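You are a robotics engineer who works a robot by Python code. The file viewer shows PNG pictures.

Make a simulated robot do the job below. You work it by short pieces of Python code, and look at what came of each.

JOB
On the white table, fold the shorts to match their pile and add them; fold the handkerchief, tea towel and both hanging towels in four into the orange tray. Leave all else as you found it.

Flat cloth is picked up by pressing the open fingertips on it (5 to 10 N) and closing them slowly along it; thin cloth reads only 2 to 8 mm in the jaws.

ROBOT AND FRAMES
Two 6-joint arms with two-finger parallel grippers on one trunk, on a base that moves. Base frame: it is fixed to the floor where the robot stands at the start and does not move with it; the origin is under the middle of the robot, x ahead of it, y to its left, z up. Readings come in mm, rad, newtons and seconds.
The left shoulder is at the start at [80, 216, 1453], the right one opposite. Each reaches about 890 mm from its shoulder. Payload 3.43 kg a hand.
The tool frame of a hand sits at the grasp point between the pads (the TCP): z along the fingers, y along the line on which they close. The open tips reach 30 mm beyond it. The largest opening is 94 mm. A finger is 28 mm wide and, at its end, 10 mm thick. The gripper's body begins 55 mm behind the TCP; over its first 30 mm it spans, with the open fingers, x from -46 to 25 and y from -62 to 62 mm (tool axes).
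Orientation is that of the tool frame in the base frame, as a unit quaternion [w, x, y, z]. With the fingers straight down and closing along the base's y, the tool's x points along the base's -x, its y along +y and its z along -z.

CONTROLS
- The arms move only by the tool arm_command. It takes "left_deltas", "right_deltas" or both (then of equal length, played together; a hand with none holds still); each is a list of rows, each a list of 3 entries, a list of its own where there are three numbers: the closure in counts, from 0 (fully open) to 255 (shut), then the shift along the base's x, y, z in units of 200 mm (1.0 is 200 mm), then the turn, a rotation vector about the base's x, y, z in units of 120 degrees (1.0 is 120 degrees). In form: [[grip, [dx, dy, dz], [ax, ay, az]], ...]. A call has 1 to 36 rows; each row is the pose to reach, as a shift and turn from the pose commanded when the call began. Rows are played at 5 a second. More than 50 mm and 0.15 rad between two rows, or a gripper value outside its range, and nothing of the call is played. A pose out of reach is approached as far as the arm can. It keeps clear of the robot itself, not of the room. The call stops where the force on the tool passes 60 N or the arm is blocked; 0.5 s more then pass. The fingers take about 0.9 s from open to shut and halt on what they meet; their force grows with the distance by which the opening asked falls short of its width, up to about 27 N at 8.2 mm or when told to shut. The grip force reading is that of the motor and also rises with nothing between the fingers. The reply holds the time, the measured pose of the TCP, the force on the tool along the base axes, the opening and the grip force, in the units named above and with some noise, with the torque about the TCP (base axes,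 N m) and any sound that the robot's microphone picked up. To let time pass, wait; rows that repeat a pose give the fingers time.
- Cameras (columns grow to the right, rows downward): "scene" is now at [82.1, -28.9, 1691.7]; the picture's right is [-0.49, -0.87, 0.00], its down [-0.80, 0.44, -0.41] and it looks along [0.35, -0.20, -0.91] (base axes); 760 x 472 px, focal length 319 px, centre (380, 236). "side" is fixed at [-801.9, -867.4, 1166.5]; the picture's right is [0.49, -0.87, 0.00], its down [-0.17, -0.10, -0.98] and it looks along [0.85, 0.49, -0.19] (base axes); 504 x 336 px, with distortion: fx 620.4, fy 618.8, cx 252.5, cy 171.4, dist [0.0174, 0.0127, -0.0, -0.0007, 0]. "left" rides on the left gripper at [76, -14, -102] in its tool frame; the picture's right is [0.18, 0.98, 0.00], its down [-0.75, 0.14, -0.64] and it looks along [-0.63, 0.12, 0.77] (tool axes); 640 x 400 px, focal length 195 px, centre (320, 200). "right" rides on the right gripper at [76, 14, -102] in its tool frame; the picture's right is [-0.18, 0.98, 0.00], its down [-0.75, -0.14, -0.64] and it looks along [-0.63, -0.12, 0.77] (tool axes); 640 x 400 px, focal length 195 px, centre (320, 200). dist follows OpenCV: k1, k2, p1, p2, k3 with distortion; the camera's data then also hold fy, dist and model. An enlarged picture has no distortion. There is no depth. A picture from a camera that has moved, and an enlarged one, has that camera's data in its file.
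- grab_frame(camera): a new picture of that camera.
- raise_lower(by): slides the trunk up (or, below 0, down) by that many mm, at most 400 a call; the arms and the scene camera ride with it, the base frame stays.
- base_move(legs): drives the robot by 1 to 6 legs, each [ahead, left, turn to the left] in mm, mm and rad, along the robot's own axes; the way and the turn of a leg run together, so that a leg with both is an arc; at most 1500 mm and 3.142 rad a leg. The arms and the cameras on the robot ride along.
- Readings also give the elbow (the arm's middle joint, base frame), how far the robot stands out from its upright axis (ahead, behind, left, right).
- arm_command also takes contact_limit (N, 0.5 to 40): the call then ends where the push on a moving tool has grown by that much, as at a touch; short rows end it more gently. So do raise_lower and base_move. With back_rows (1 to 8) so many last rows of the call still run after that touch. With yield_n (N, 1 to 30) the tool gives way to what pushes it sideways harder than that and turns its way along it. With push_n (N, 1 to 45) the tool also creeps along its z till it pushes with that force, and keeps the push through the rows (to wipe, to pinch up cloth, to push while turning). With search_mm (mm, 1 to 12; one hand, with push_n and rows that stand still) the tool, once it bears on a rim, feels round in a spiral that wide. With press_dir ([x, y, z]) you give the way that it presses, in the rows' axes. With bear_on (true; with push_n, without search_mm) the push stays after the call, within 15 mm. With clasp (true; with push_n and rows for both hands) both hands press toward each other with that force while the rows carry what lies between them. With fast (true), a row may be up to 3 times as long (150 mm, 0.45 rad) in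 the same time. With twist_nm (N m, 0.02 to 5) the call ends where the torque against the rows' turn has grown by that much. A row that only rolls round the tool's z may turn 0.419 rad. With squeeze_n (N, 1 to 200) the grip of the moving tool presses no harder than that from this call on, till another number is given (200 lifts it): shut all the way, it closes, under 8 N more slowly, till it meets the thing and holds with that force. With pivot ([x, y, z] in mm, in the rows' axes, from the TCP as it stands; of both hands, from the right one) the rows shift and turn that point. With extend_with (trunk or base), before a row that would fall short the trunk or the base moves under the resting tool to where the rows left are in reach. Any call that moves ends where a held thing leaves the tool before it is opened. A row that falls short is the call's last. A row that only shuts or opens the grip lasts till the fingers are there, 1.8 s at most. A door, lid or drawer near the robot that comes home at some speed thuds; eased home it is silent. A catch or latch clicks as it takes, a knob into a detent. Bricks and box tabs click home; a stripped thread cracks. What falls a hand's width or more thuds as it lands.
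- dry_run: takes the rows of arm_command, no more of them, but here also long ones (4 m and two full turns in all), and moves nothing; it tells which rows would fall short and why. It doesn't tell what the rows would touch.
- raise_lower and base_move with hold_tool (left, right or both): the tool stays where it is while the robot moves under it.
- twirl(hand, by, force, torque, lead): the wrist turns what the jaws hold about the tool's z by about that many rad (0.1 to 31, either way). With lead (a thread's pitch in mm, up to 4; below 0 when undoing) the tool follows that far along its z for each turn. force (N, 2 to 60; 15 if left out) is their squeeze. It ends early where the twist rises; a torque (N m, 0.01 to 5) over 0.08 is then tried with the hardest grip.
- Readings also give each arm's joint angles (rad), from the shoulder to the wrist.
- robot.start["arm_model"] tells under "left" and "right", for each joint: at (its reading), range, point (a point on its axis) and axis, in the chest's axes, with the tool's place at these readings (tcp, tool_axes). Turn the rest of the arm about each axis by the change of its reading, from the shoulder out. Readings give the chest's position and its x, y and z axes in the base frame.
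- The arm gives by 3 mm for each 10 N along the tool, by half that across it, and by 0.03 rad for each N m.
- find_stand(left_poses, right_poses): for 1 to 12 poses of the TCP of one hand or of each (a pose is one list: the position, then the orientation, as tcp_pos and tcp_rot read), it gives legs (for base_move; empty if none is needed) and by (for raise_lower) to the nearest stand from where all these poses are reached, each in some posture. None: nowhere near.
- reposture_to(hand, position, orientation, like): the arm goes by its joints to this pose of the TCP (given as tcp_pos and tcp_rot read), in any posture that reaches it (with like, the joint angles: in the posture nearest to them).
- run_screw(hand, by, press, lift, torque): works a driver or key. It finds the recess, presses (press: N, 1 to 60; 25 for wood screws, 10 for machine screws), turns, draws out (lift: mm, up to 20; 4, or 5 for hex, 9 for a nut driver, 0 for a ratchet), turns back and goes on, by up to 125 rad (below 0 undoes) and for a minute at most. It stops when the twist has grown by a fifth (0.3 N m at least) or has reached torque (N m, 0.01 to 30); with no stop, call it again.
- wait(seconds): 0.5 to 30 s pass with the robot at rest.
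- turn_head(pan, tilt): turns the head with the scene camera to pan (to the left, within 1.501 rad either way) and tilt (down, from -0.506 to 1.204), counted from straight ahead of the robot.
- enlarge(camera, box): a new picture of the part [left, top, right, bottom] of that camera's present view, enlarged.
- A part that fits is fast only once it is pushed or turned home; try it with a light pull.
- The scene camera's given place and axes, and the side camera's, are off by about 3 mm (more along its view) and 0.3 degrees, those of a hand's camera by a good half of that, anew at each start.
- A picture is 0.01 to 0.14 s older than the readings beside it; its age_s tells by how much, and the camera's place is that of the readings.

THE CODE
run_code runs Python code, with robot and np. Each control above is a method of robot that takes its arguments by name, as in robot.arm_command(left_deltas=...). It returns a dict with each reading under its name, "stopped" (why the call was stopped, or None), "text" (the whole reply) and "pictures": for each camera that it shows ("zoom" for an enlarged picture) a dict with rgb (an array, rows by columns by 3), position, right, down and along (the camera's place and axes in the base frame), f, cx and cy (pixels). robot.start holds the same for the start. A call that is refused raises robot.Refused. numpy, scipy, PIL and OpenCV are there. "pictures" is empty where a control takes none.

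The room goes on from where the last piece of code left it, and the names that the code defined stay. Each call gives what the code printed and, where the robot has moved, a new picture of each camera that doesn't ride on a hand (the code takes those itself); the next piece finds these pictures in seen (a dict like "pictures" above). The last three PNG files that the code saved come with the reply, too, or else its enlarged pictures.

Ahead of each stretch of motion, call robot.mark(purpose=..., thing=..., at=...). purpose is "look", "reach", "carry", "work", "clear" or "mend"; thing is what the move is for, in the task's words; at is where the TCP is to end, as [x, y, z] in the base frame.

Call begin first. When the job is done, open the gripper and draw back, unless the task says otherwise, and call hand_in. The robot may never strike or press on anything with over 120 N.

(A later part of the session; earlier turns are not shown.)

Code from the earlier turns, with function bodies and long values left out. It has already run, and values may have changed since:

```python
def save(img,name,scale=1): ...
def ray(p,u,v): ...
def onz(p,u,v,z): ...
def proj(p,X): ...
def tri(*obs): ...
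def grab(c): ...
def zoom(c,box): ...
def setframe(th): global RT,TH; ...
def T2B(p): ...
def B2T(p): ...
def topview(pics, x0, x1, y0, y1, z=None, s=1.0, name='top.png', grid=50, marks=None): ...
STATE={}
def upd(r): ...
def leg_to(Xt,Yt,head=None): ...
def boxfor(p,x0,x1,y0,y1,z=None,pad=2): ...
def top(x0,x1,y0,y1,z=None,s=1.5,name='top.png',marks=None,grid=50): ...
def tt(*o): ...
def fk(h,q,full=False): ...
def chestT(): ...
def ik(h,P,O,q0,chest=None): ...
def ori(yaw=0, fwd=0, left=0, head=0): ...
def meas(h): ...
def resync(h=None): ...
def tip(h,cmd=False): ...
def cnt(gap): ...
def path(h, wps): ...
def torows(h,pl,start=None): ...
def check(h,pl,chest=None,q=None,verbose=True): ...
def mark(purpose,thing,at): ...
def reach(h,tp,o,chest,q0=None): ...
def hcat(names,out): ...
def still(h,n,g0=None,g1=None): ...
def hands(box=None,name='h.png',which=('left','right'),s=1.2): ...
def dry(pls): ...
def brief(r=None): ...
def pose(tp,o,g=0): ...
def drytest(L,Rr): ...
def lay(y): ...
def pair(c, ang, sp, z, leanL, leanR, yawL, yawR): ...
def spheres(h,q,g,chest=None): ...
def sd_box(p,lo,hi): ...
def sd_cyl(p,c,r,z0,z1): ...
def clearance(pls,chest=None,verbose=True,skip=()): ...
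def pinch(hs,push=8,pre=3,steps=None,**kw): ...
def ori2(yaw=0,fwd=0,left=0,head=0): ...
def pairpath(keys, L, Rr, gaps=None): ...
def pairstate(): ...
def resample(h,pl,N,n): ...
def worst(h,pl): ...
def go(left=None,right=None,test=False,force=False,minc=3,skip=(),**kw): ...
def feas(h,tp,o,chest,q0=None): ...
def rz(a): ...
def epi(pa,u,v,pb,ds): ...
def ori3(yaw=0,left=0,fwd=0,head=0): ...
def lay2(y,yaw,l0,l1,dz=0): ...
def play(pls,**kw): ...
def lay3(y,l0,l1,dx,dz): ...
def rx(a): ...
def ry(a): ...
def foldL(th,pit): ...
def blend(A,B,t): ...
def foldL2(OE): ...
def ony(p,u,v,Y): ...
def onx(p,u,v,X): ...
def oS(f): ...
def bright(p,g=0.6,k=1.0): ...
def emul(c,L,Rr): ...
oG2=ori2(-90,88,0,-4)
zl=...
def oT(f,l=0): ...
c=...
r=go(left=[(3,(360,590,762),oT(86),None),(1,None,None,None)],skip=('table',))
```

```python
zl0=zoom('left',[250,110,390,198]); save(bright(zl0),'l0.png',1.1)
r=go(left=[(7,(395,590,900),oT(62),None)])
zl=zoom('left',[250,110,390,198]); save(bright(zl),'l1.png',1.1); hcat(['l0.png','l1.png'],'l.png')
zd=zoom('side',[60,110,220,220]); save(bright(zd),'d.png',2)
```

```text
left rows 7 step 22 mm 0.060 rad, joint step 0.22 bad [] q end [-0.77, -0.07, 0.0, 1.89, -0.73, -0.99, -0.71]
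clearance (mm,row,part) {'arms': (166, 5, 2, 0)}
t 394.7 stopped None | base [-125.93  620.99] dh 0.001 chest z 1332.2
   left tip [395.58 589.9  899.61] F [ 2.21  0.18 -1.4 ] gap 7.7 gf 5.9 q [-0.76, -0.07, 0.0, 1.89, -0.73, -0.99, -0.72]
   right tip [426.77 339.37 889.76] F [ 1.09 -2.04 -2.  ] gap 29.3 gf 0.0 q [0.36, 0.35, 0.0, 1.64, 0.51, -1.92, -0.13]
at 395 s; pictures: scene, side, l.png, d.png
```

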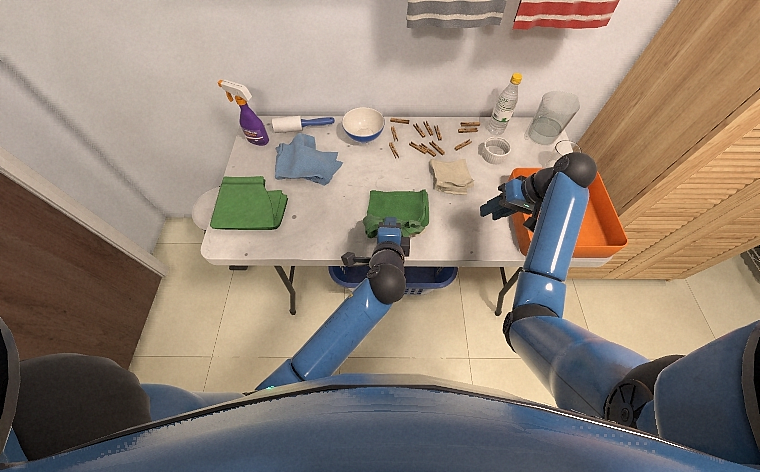

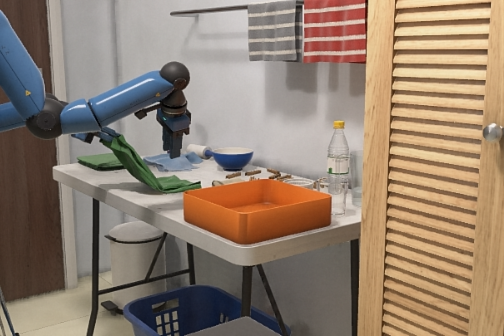

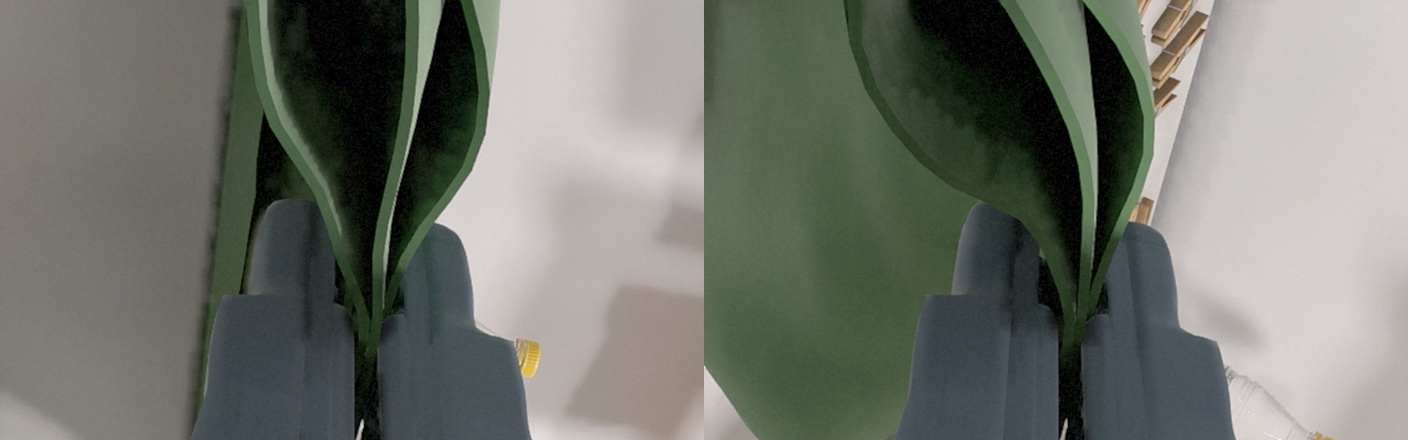

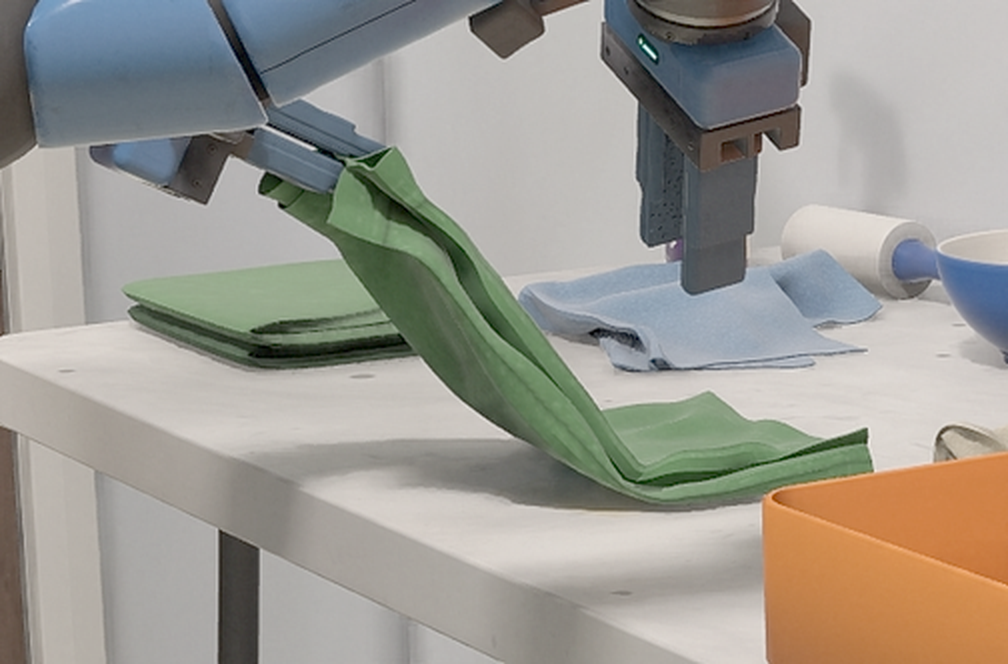

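```python
brief()
zd=zoom('side',[85,115,165,200]); save(bright(zd),'d.png',2.2)
zl=zoom('left',[130,0,510,238]); save(bright(zl),'l.png',1.8)
zr=grab('right'); save(bright(zr),'r.png',1.8)
zs=zoom('scene',[335,180,455,255]); save(bright(zs),'s.png',1.4)
hcat(['d.png','s.png'],'ds.png')
```

```text
t 394.7 stopped None | base [-125.93  620.99] dh 0.001 chest z 1332.2
   left tip [395.58 589.9  899.61] F [ 2.21  0.18 -1.4 ] gap 7.7 gf 5.9 q [-0.76, -0.07, 0.0, 1.89, -0.73, -0.99, -0.72]
   right tip [426.77 339.37 889.76] F [ 1.09 -2.04 -2.  ] gap 29.3 gf 0.0 q [0.36, 0.35, 0.0, 1.64, 0.51, -1.92, -0.13]
at 395 s; pictures: l.png, r.png
```

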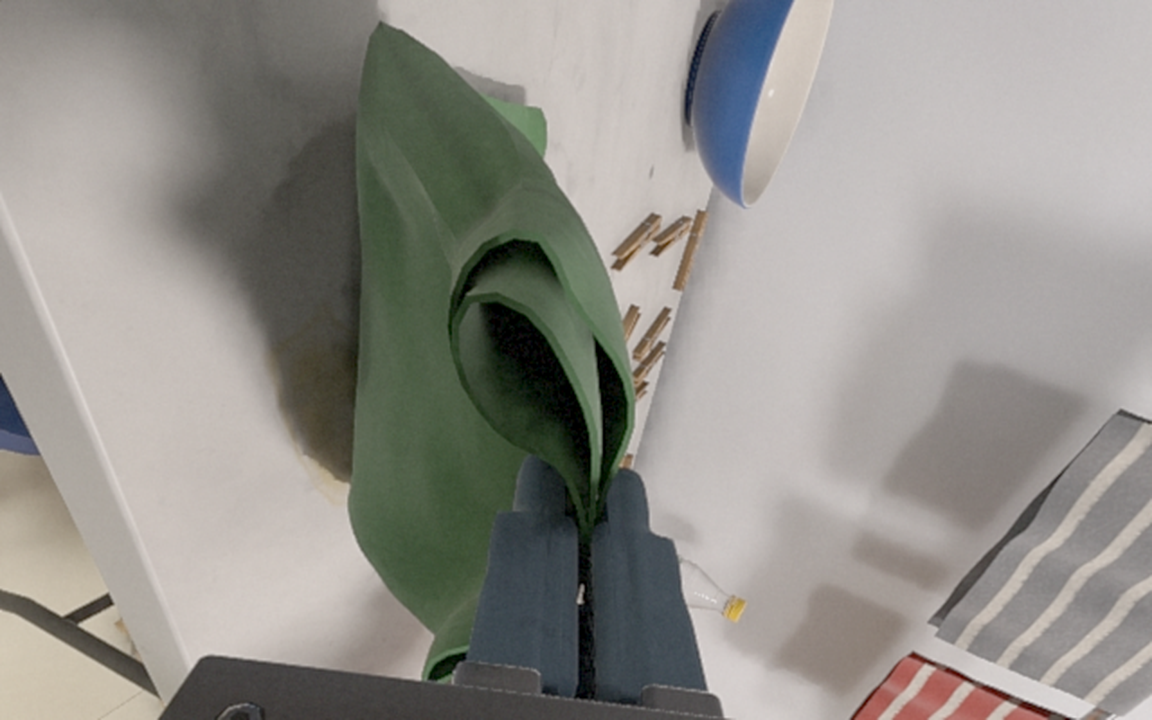

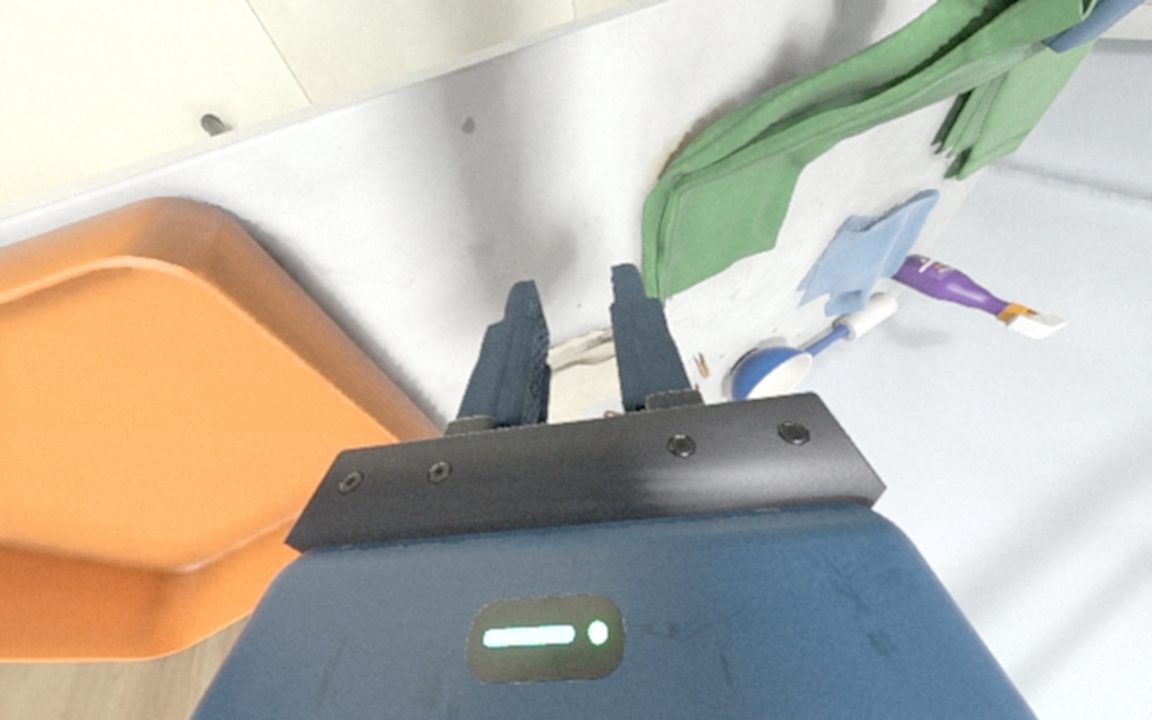

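```python
save(bright(zd),'d.png',2.2); save(bright(zs),'s.png',1.4)
zr=zoom('right',[480,0,640,100]); save(bright(zr,0.9),'r.png',1.8)
```

```text
at 395 s; pictures: d.png, s.png, r.png
```

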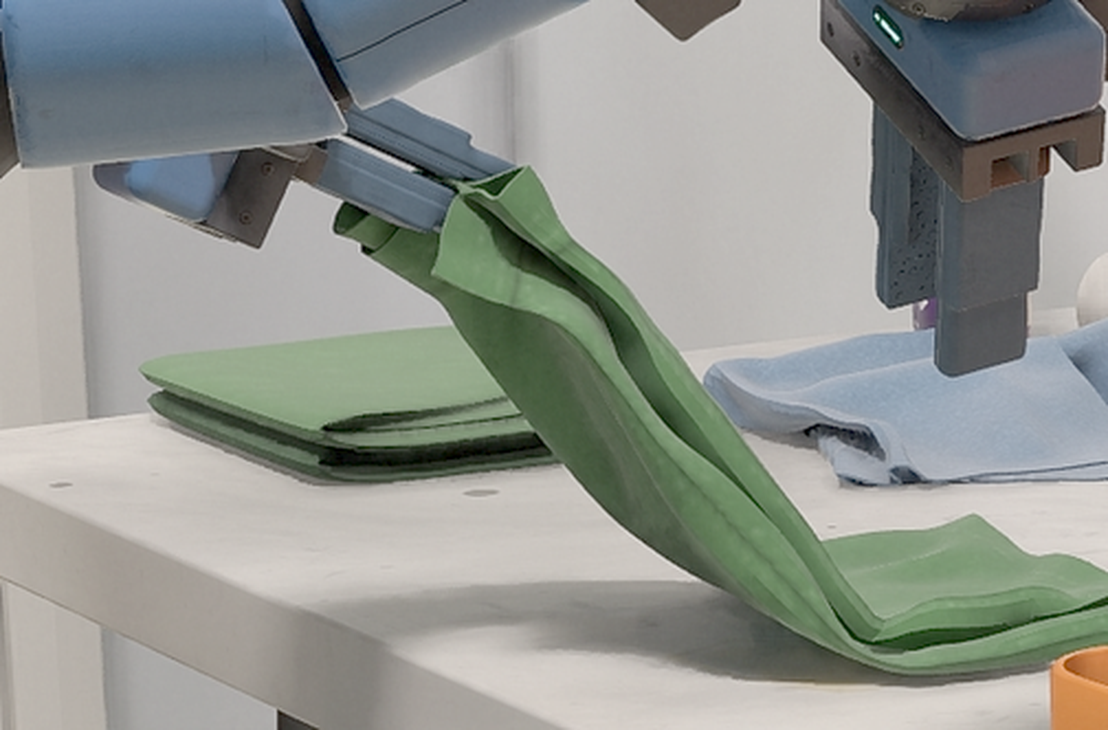

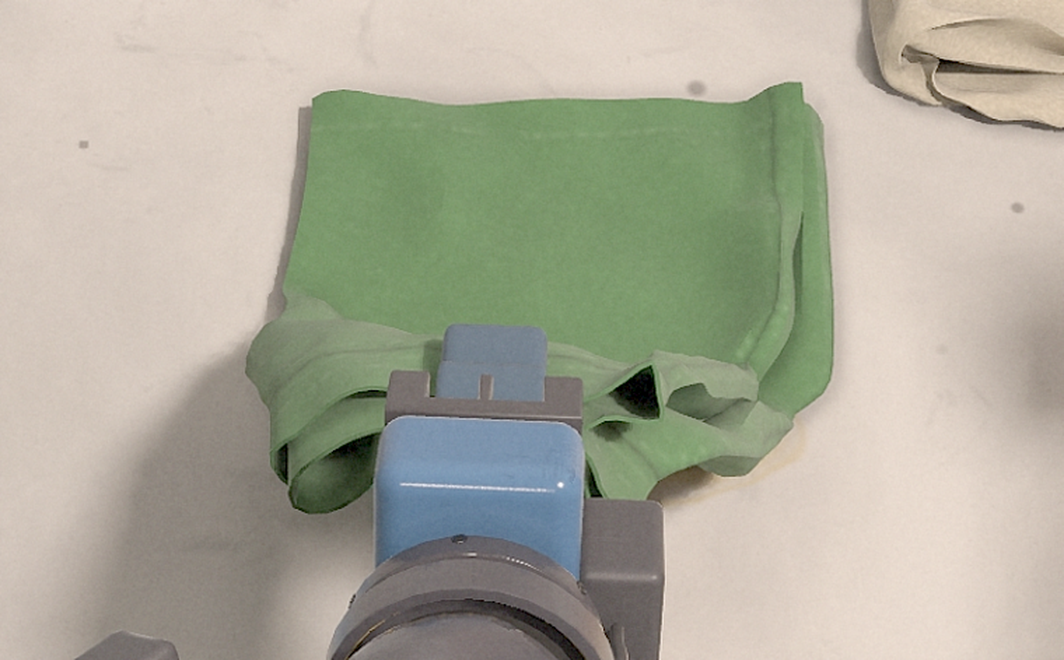

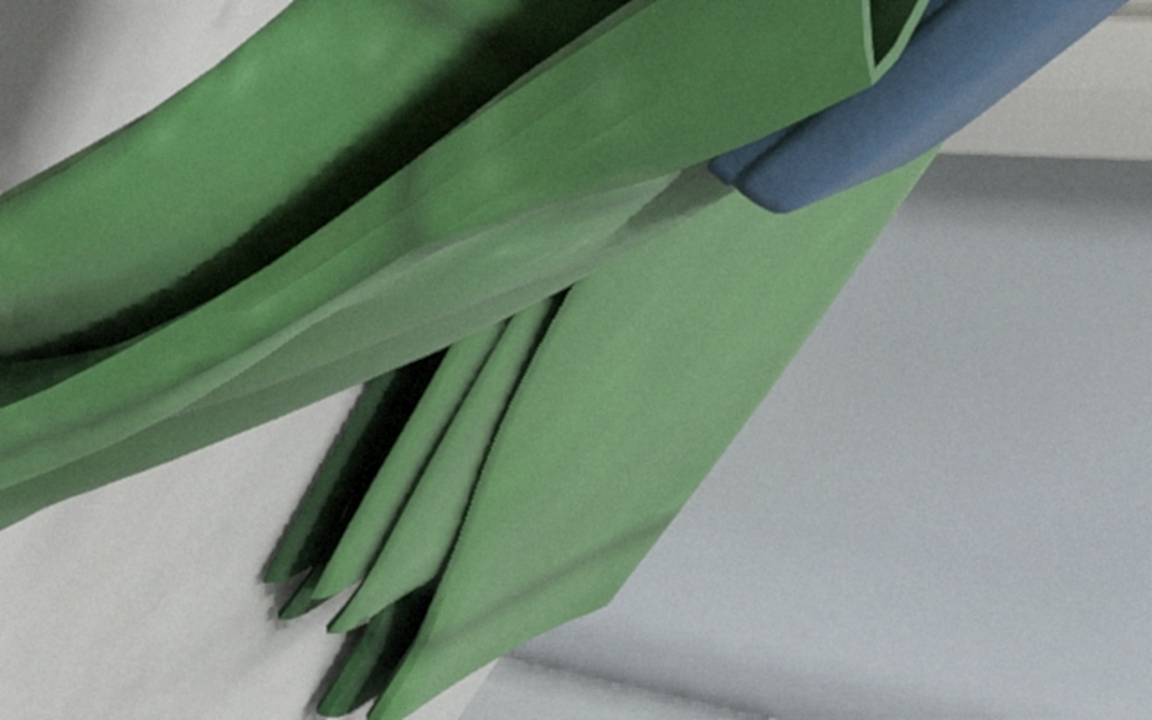

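```python
print('B corner',tt((zd,528/2.2,168/2.2),(zs,657/1.4,368/1.4),(zr,875/1.8,80/1.8)))
print('upper edge seam',tt((zd,560/2.2,232/2.2),(zr,420/1.8,235/1.8)))
print('A corner',tt((zd,432/2.2,274/2.2),(zl,424/1.8,680/1.8)))
print('low edge hip',tt((zd,600/2.2,345/2.2),(zs,792/1.4,420/1.4)))
print('up edge hip',tt((zd,625/2.2,300/2.2),(zs,755/1.4,385/1.4)))
print('fold',tt((zd,335/2.2,228/2.2),(zs,300/1.4,508/1.4),(zl,475/1.8,297/1.8)))
for u,v in ((440,295),(490,385),(540,440),(600,510)): print('sag',[np.round(ony(zd,u/2.2,v/2.2,Y)).tolist() for Y in (560,600)])
def oW(f,t=0): return rx(-t)@ori3(-90,90,f)
c=chestT()
print('grasp',[reach('right',(408,y,878),oW(40),c,STATE['right_joint angles']) for y in (490,590)])
for c in ([75,900,1332],[60,960,1332],[20,950,1332]):
    print(c,[reach('right',p,oW(f,t),c,[0,.4,0,1.6,1.4,-1.6,1.0]) for p,f,t in (((625,1054,1080),10,0),((470,1054,925),10,0),((560,1054,890),-45,10),((612,1054,800),-80,30))])
```

```text
B corner (array([382.8 , 547.07, 922.47]), [3.1, 1.8, 3.1])
upper edge seam (array([394.4 , 543.43, 898.17]), [0.3, 0.3])
A corner (array([351.73, 553.72, 886.06]), [0.3, 0.3])
low edge hip (array([392.79, 503.96, 866.9 ]), [4.3, 4.3])
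up edge hip (array([403.4 , 514.01, 877.37]), [0.1, 0.1])
fold (array([356.41, 645.89, 890.5 ]), [1.0, 1.5, 0.7])
sag [[357.0, 560.0, 878.0], [375.0, 600.0, 871.0]]
sag [[374.0, 560.0, 845.0], [393.0, 600.0, 837.0]]
sag [[392.0, 560.0, 824.0], [411.0, 600.0, 815.0]]
sag [[414.0, 560.0, 796.0], [433.0, 600.0, 787.0]]
grasp [([0.31, 0.47, 0.0, 0.74, 1.46, -1.86, 0.49], 0, np.float64(0.0)), ([0.11, 0.38, 0.0, 0.89, 1.54, -1.67, 0.56], 0, np.float64(0.0))]
[75, 900, 1332] [([-0.28, 0.4, 0.0, 1.49, 1.48, -1.31, 1.73], 0, np.float64(0.0)), ([-0.4, -0.03, 0.0, 1.58, 1.58, -1.17, 1.37], 0, np.float64(0.0)), ([-0.33, 0.21, 0.0, 1.3, 1.41, -1.24, 2.36], 0, np.float64(0.0)), ([-0.35, 0.42, 0.0, 0.95, 1.08, -1.17, 2.96], 0, np.float64(0.0))]
[60, 960, 1332] [([-0.15, 0.41, 0.0, 1.49, 1.52, -1.43, 1.72], 0, np.float64(0.0)), ([-0.22, -0.04, 0.0, 1.59, 1.58, -1.35, 1.38], 0, np.float64(0.0)), ([-0.18, 0.21, 0.0, 1.3, 1.4, -1.38, 2.33], 0, np.float64(0.0)), ([-0.22, 0.41, 0.0, 0.96, 1.08, -1.28, 2.9], 0, np.float64(0.0))]
[20, 950, 1332] [([-0.16, 0.53, 0.0, 1.29, 1.53, -1.42, 1.65], 0, np.float64(0.0)), ([-0.22, 0.07, 0.0, 1.46, 1.58, -1.35, 1.36], 0, np.float64(0.0)), ([-0.19, 0.34, 0.0, 1.11, 1.42, -1.37, 2.28], 0, np.float64(0.0)), ([-0.22, 0.6, 0.0, 0.64, 1.12, -1.22, 2.78], 0, np.float64(0.0))]
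at 395 s; pictures: none, as the robot has not moved
```

```python
o0=meas('right')[1]; oP=oW(38)
mark('mend','shorts',(396,580,870))
r=go(right=[(7,(410,420,905),blend(o0,oP,.55),70),(7,(396,478,870),oP,93)])
if r:
    zr=zoom('right',[150,30,490,242]); save(bright(zr,.75),'r.png',1.8)
```

```text
right rows 14 step 13 mm 0.117 rad, joint step 0.11 bad [(2, 1, np.float64(0.03)), (3, 2, np.float64(0.04)), (4, 2, np.float64(0.05)), (5, 2, np.float64(0.04)), (6, 1, np.float64(0.03))] q end [0.35, 0.45, 0.0, 0.73, 1.44, -1.89, 0.5]
clearance (mm,row,part) {'arms': (106, 13, 6, 6), 'r:tray': (19, 13, 2)}
DRY: right hand would fall short: row 5 (row 5: joint 5 at its end (1 is at the shoulder); short by 9.0 mm and 0.122 rad; another posture of the arm reaches the last pose; with extend_with the robot looks for a place from which the rows are in reach)
NOT MOVED
at 395 s; pictures: scene, side
```

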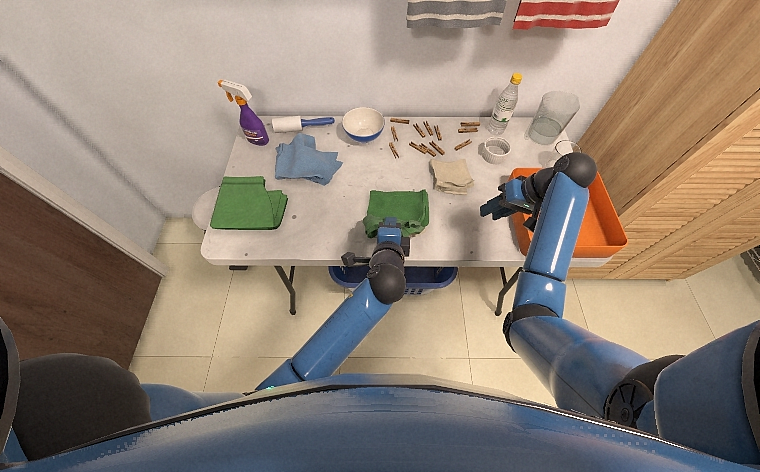

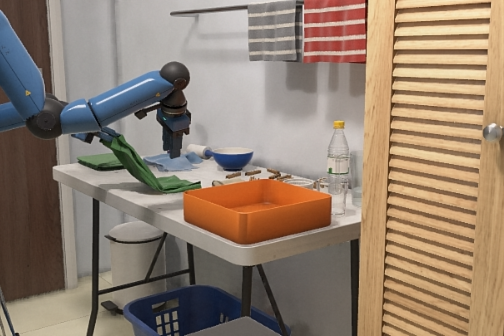

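```python
r=go(right=[(4,(415,400,882),blend(o0,oP,.2),50),(5,(402,455,876),blend(o0,oP,.6),80),(5,(396,478,870),oP,93)])
if r:
    zr=zoom('right',[150,30,490,242]); save(bright(zr,.75),'r.png',1.8)
```

```text
right rows 14 step 16 mm 0.119 rad, joint step 0.11 bad [] q end [0.35, 0.45, 0.0, 0.73, 1.44, -1.89, 0.5]
clearance (mm,row,part) {'arms': (102, 10, 6, 6), 'r:tray': (19, 13, 2)}
t 398.3 stopped None | base [-125.93  620.99] dh 0.001 chest z 1332.2
   left tip [395.47 590.3  899.5 ] F [ 2.28 -0.   -1.3 ] gap 7.7 gf 5.3 q [-0.76, -0.07, 0.0, 1.89, -0.74, -0.99, -0.71]
   right tip [396.46 477.74 869.84] F [ 1.58 -1.39  0.8 ] gap 92.9 gf 0.0 q [0.34, 0.46, 0.0, 0.73, 1.43, -1.89, 0.5]
at 398 s; pictures: scene, side, r.png
```

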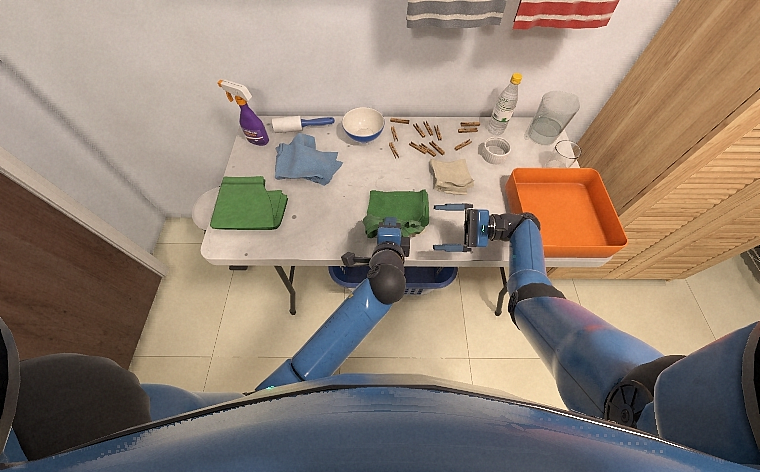

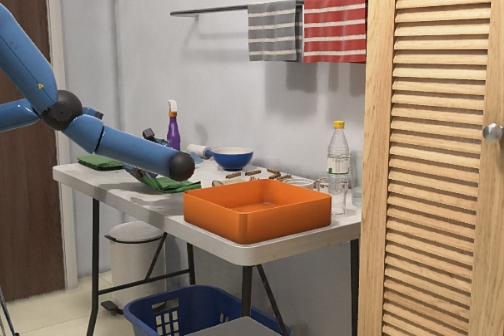

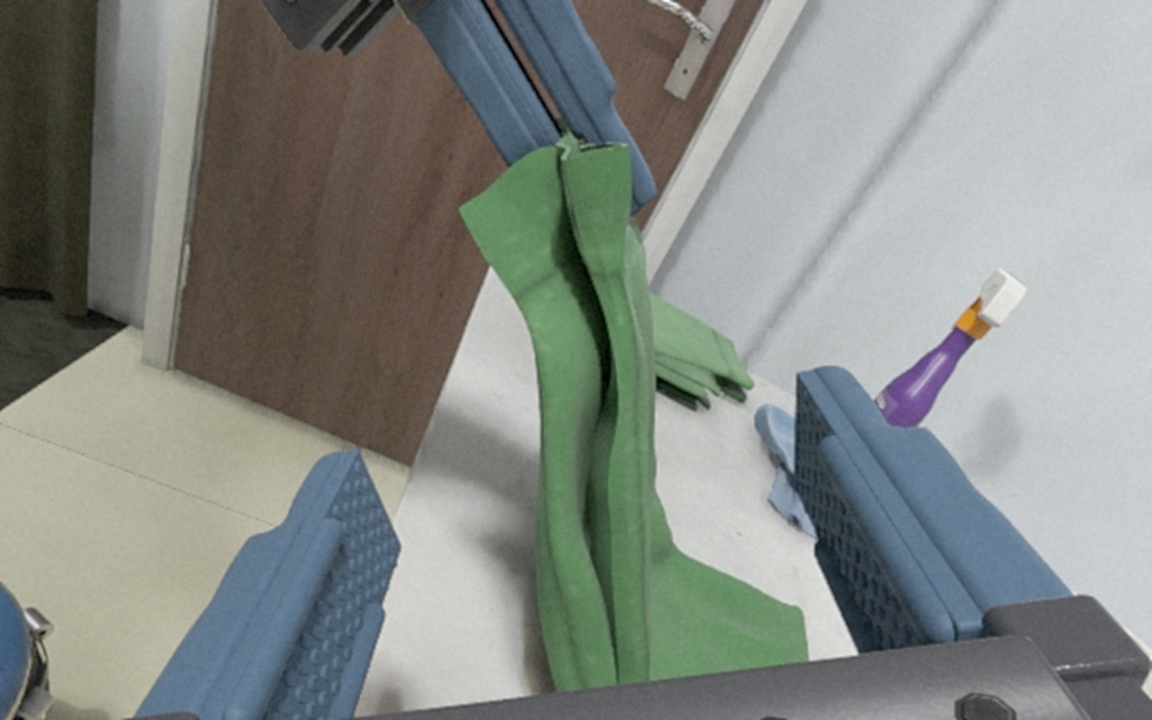

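```python
r=go(right=[(6,(397,578,869),oP,93)],minc=0)
if r:
    zr=zoom('right',[150,30,490,242]); save(bright(zr,.75),'r.png',1.6)
    zl=zoom('left',[130,0,510,238]); save(bright(zl),'l.png',1.6)
```

```text
right rows 6 step 17 mm 0.001 rad, joint step 0.04 bad [] q end [0.14, 0.36, 0.0, 0.89, 1.53, -1.7, 0.58]
clearance (mm,row,part) {'arms': (31, 5, 6, 6)}
t 400.0 stopped None | base [-125.93  620.99] dh 0.001 chest z 1332.2
   left tip [395.52 590.43 899.5 ] F [ 2.38  0.04 -1.2 ] gap 7.7 gf 5.4 q [-0.76, -0.07, 0.0, 1.89, -0.74, -0.99, -0.71]
   right tip [396.96 578.91 868.74] F [-0.63 -0.81 -0.9 ] gap 92.9 gf 0.1 q [0.13, 0.36, 0.0, 0.89, 1.52, -1.7, 0.58]
at 400 s; pictures: scene, side, r.png, l.png
```

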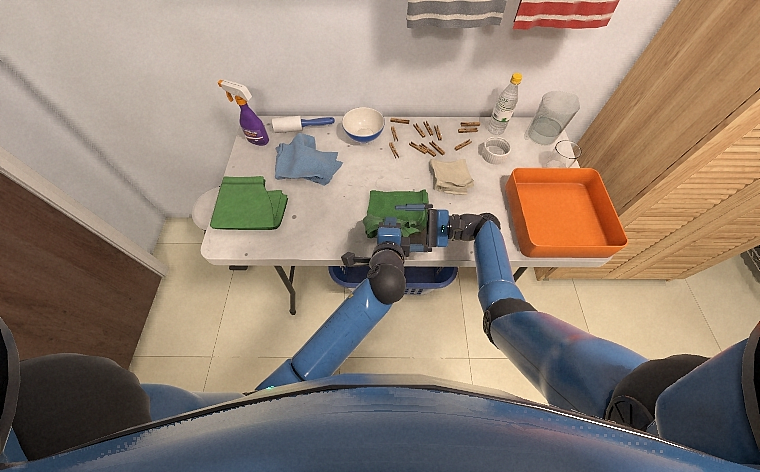

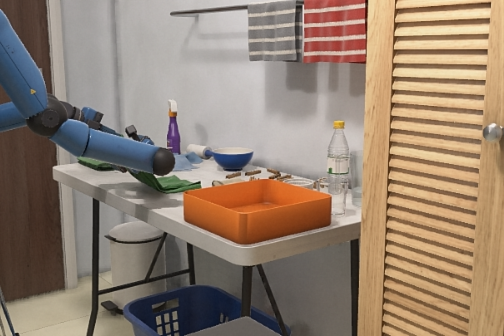

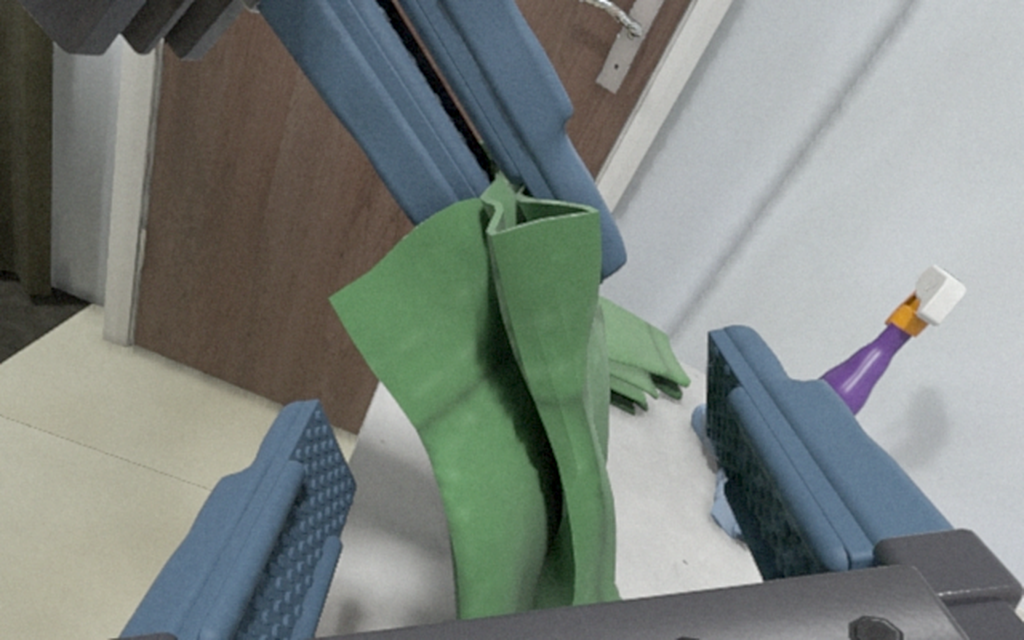

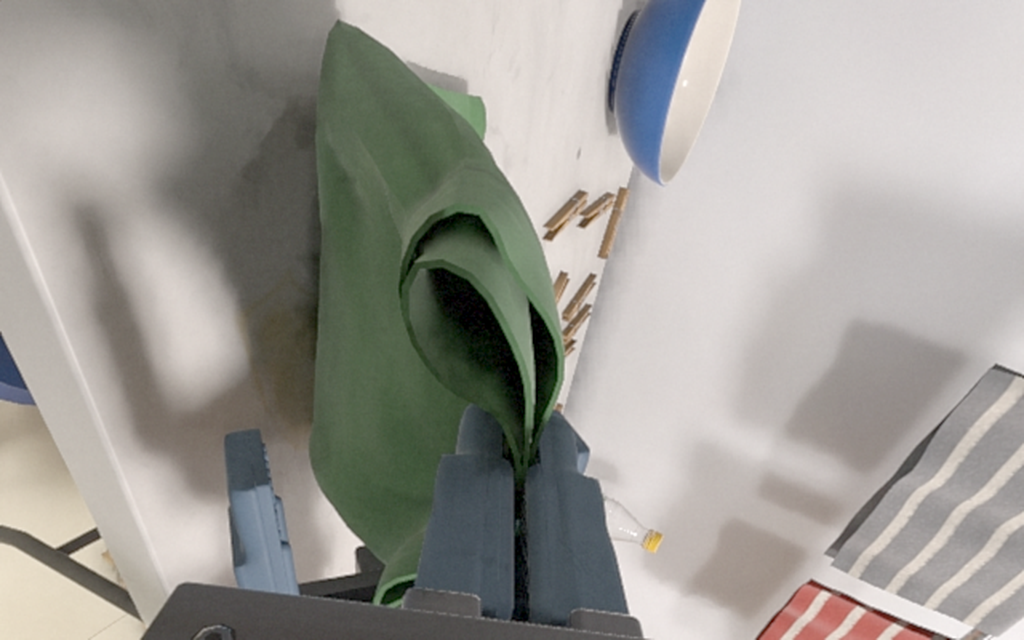

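```python
r=go(right=[(5,(405,582,875),oP,14),(2,(406,582,876),oP,0),(1,None,None,0)],minc=0)
if r:
    zr=zoom('right',[200,70,440,220]); save(bright(zr,.75),'r.png',1.6)
    zl=zoom('left',[130,0,510,238]); save(bright(zl),'l.png',1.6)
```

```text
right rows 8 step 3 mm 0.001 rad, joint step 0.00 bad [] q end [0.12, 0.38, 0.0, 0.88, 1.53, -1.69, 0.59]
clearance (mm,row,part) {'arms': (11, 6, 6, 6)}
t 402.1 stopped None | base [-125.93  620.99] dh 0.001 chest z 1332.2
   left tip [394.83 590.37 899.27] F [ 0.51 -0.43 -2.4 ] gap 8.2 gf 6.2 q [-0.76, -0.07, 0.0, 1.89, -0.73, -0.99, -0.72]
   right tip [406.84 581.43 876.58] F [ 0.55 -2.05  0.6 ] gap 8.6 gf 27.5 q [0.12, 0.38, 0.0, 0.87, 1.54, -1.69, 0.58]
at 402 s; pictures: scene, side, r.png, l.png
```

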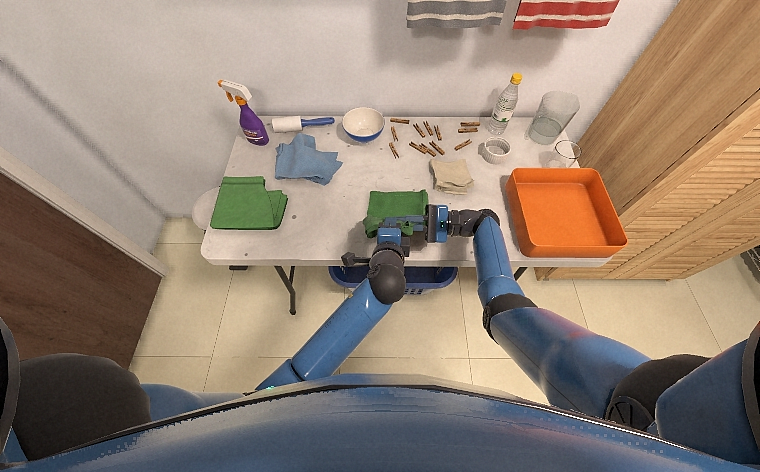

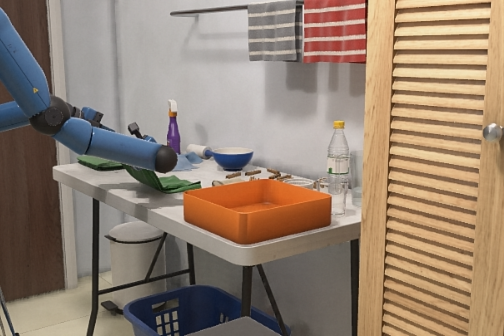

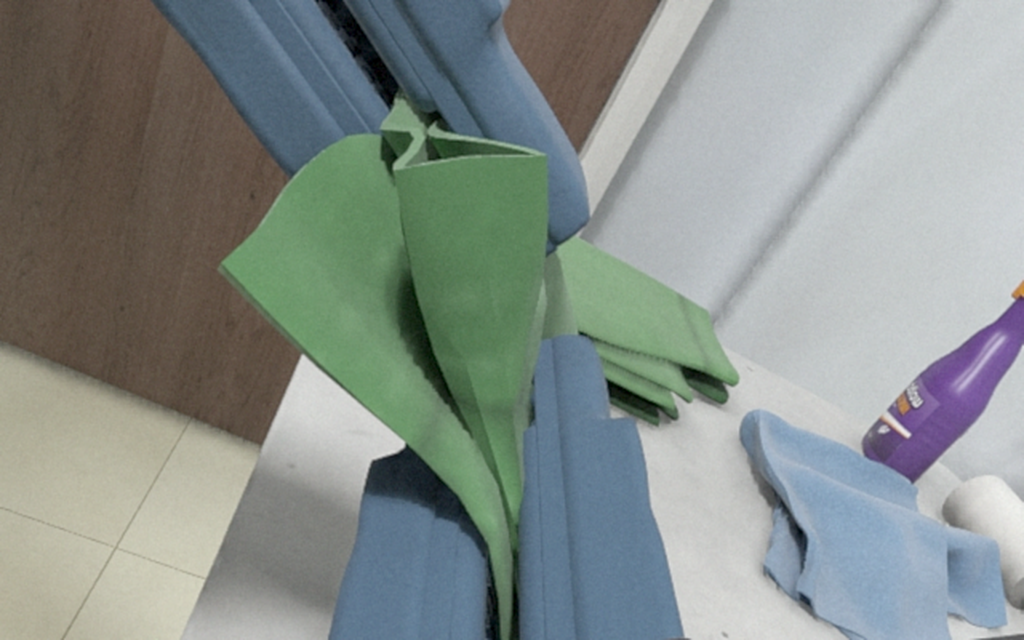

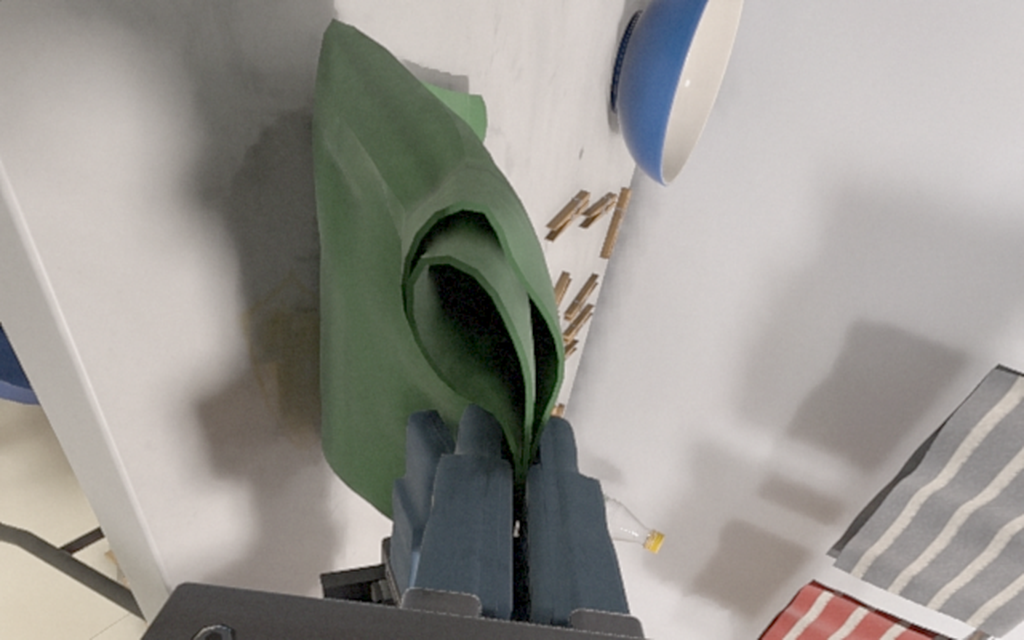

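```python
oL=meas('left')[1]; tL=tip('left'); zl_=oL[:,2]
L=[(2,tL,oL,17),(3,tL-42*zl_+[0,3,3],oL,20),(4,(325,690,965),oT(50),24),(8,(330,920,965),ori3(-90,0,18),30)]
Rr=[(6,None,None,None),(6,(440,588,1010),oW(16),None),(3,(448,625,1068),oW(4),None),(4,(449,717,1078),oW(0),None)]
mark('carry','shorts',(449,717,1078))
r=go(left=L,right=Rr)
if r:
    zd=zoom('side',[60,20,220,200]); save(bright(zd),'d.png',2)
    zs=zoom('scene',[260,110,440,270]); save(bright(zs),'s.png',1.4)
    pl=grab('left'); save(bright(pl,.7),'l.png',1.6)
```

```text
left rows 17 step 33 mm 0.070 rad, joint step 0.12 bad [(15, 1, np.float64(0.03)), (16, 3, np.float64(0.1))] q end [0.27, 0.05, 0.0, 2.34, 0.1, -1.99, -1.78]
right rows 19 step 30 mm 0.070 rad, joint step 0.16 bad [] q end [-0.16, 0.45, 0.0, 1.42, 1.53, -1.42, 1.87]
clearance (mm,row,part) {'arms': (8, 1, 6, 6)}
DRY: left hand would fall short: row 16, 17, 18, 19 (row 16: joint 5 at its end (1 is at the shoulder); short by 4.0 mm and 0.017 rad; the last pose is in reach with the trunk moved by 50.0 mm; with extend_with the robot looks for a place from which the rows are in reach)
NOT MOVED
at 402 s; pictures: scene, side
```

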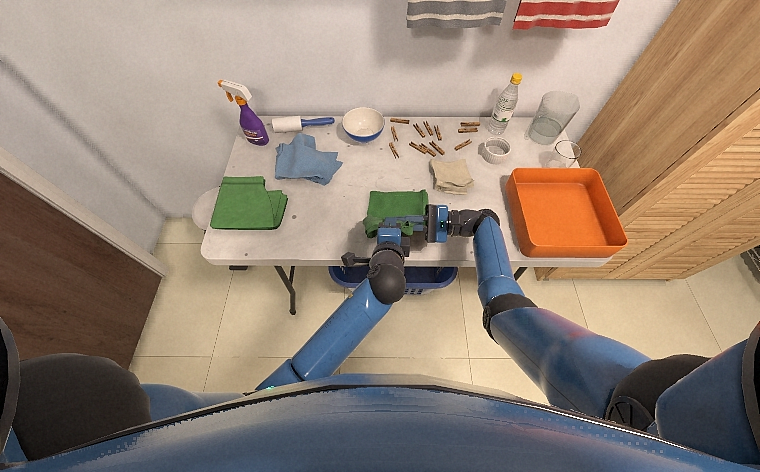

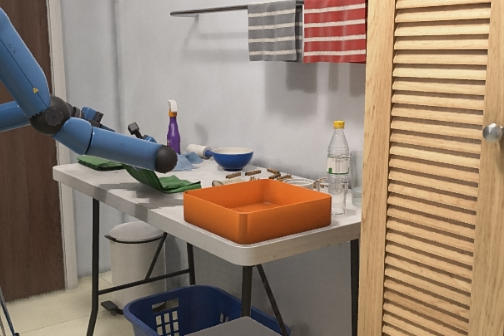

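```python
L=[(2,tL,oL,17),(3,tL-42*zl_+[0,3,3],oL,20),(4,(325,690,955),oT(52),24),(8,(350,915,915),ori3(-90,-15,28),30)]
r=go(left=L,right=Rr)
if r:
    zd=zoom('side',[60,20,220,200]); save(bright(zd),'d.png',2)
    zs=zoom('scene',[260,110,440,270]); save(bright(zs),'s.png',1.4)
    pl=grab('left'); save(bright(pl,.7),'l.png',1.6)
```

```text
left rows 17 step 35 mm 0.058 rad, joint step 0.16 bad [] q end [0.45, 0.01, 0.0, 2.15, 0.46, -1.8, -1.9]
right rows 19 step 30 mm 0.070 rad, joint step 0.16 bad [] q end [-0.16, 0.45, 0.0, 1.42, 1.53, -1.42, 1.87]
clearance (mm,row,part) {'arms': (8, 1, 6, 6)}
t 407.2 stopped None | base [-125.93  620.99] dh 0.001 chest z 1332.2
   left tip [349.31 915.62 915.64] F [ 1.84 -0.74 -0.4 ] gap 31.2 gf 0.1 q [0.46, 0.0, 0.0, 2.15, 0.46, -1.8, -1.9]
   right tip [ 447.6   717.26 1077.67] F [ 1.43 -0.8  -4.7 ] gap 8.4 gf 27.1 q [-0.16, 0.44, 0.0, 1.42, 1.52, -1.42, 1.87]
at 408 s; pictures: scene, side, d.png, s.png, l.png
```

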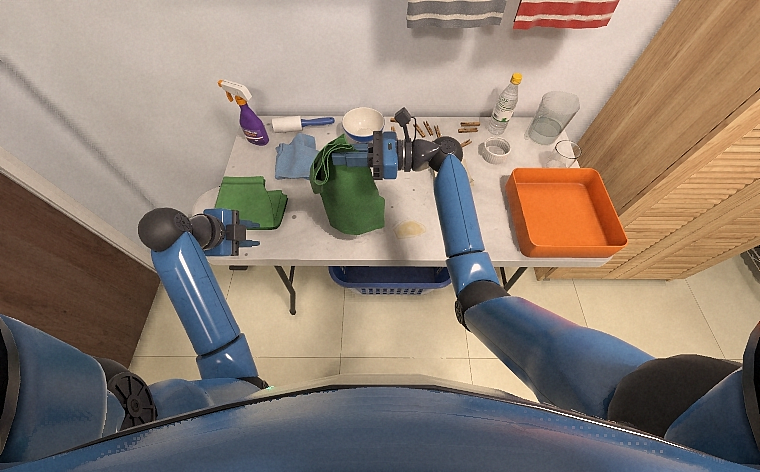

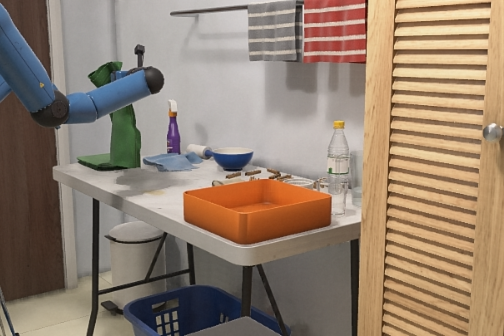

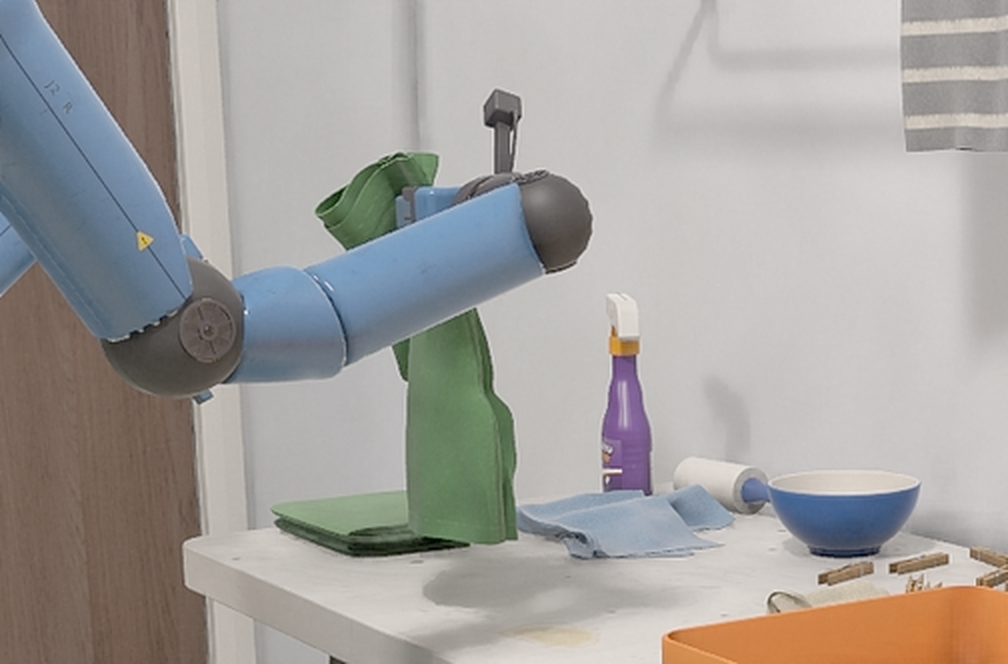

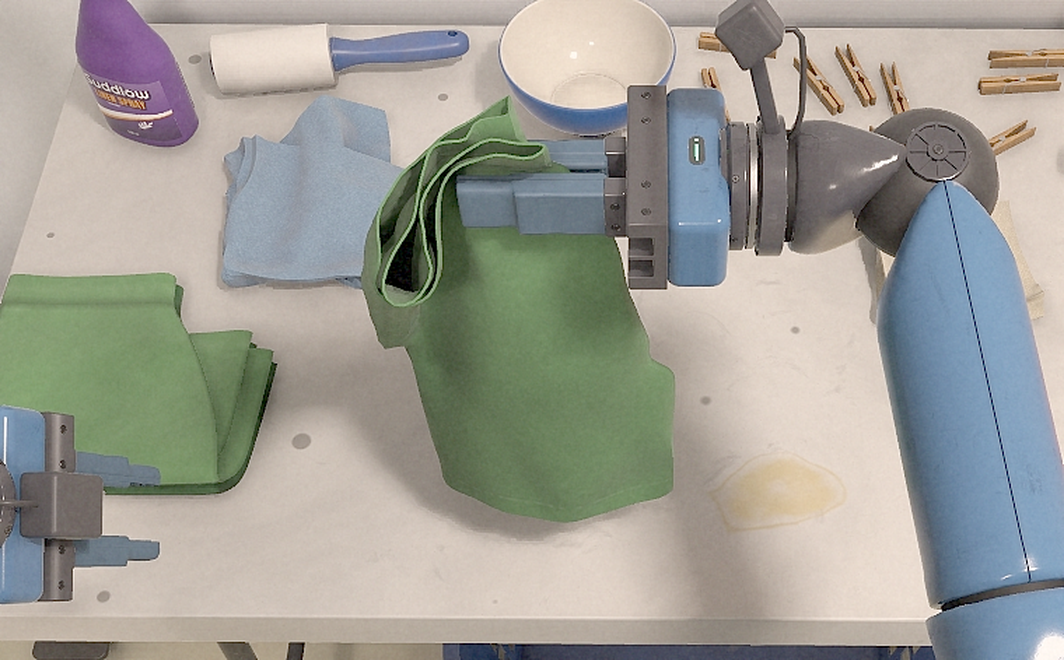

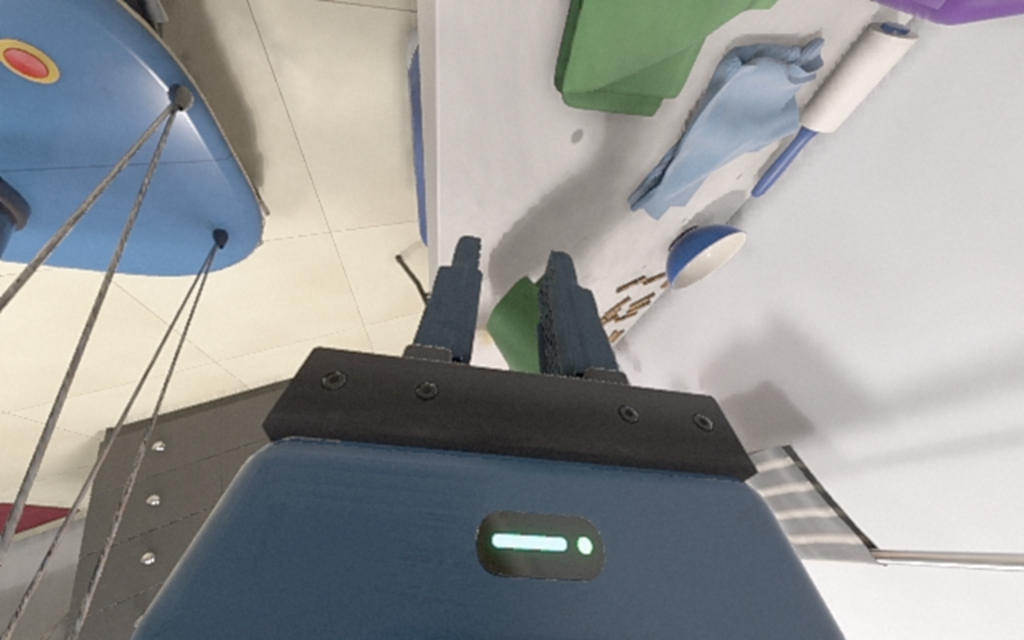

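```python
print('hem R',tt((zs,673/1.4,492/1.4),(zd,502/2,543/2)))
print('hem L',tt((zs,443/1.4,482/1.4),(zd,410/2,532/2)))
print('crotch',tt((zs,386/1.4,347/1.4),(zd,404/2,380/2)))
print('waist fold',tt((zs,400/1.4,303/1.4),(zd,317/2,213/2)))
print('hip R',tt((zs,674/1.4,372/1.4),(zd,500/2,428/2)))
print('hem mid',B2T(onz(zs,570/1.4,520/1.4,803)))
zp=zoom('side',[70,140,170,185]); save(bright(zp),'d.png',2.2)
zz=top(420,720,860,1180,z=764,s=2.5)
```

```text
hem R (array([451.05, 601.63, 798.73]), [15.2, 15.2])
hem L (array([453.52, 766.17, 789.24]), [4.6, 4.6])
crotch (array([465.19, 784.1 , 924.78]), [1.7, 1.7])
waist fold (array([ 374.85,  741.62, 1077.04]), [0.7, 0.7])
hip R (array([466.25, 605.52, 900.08]), [3.7, 3.7])
hem mid [409.7  676.31 803.  ]
at 409 s; pictures: d.png, top.png
```

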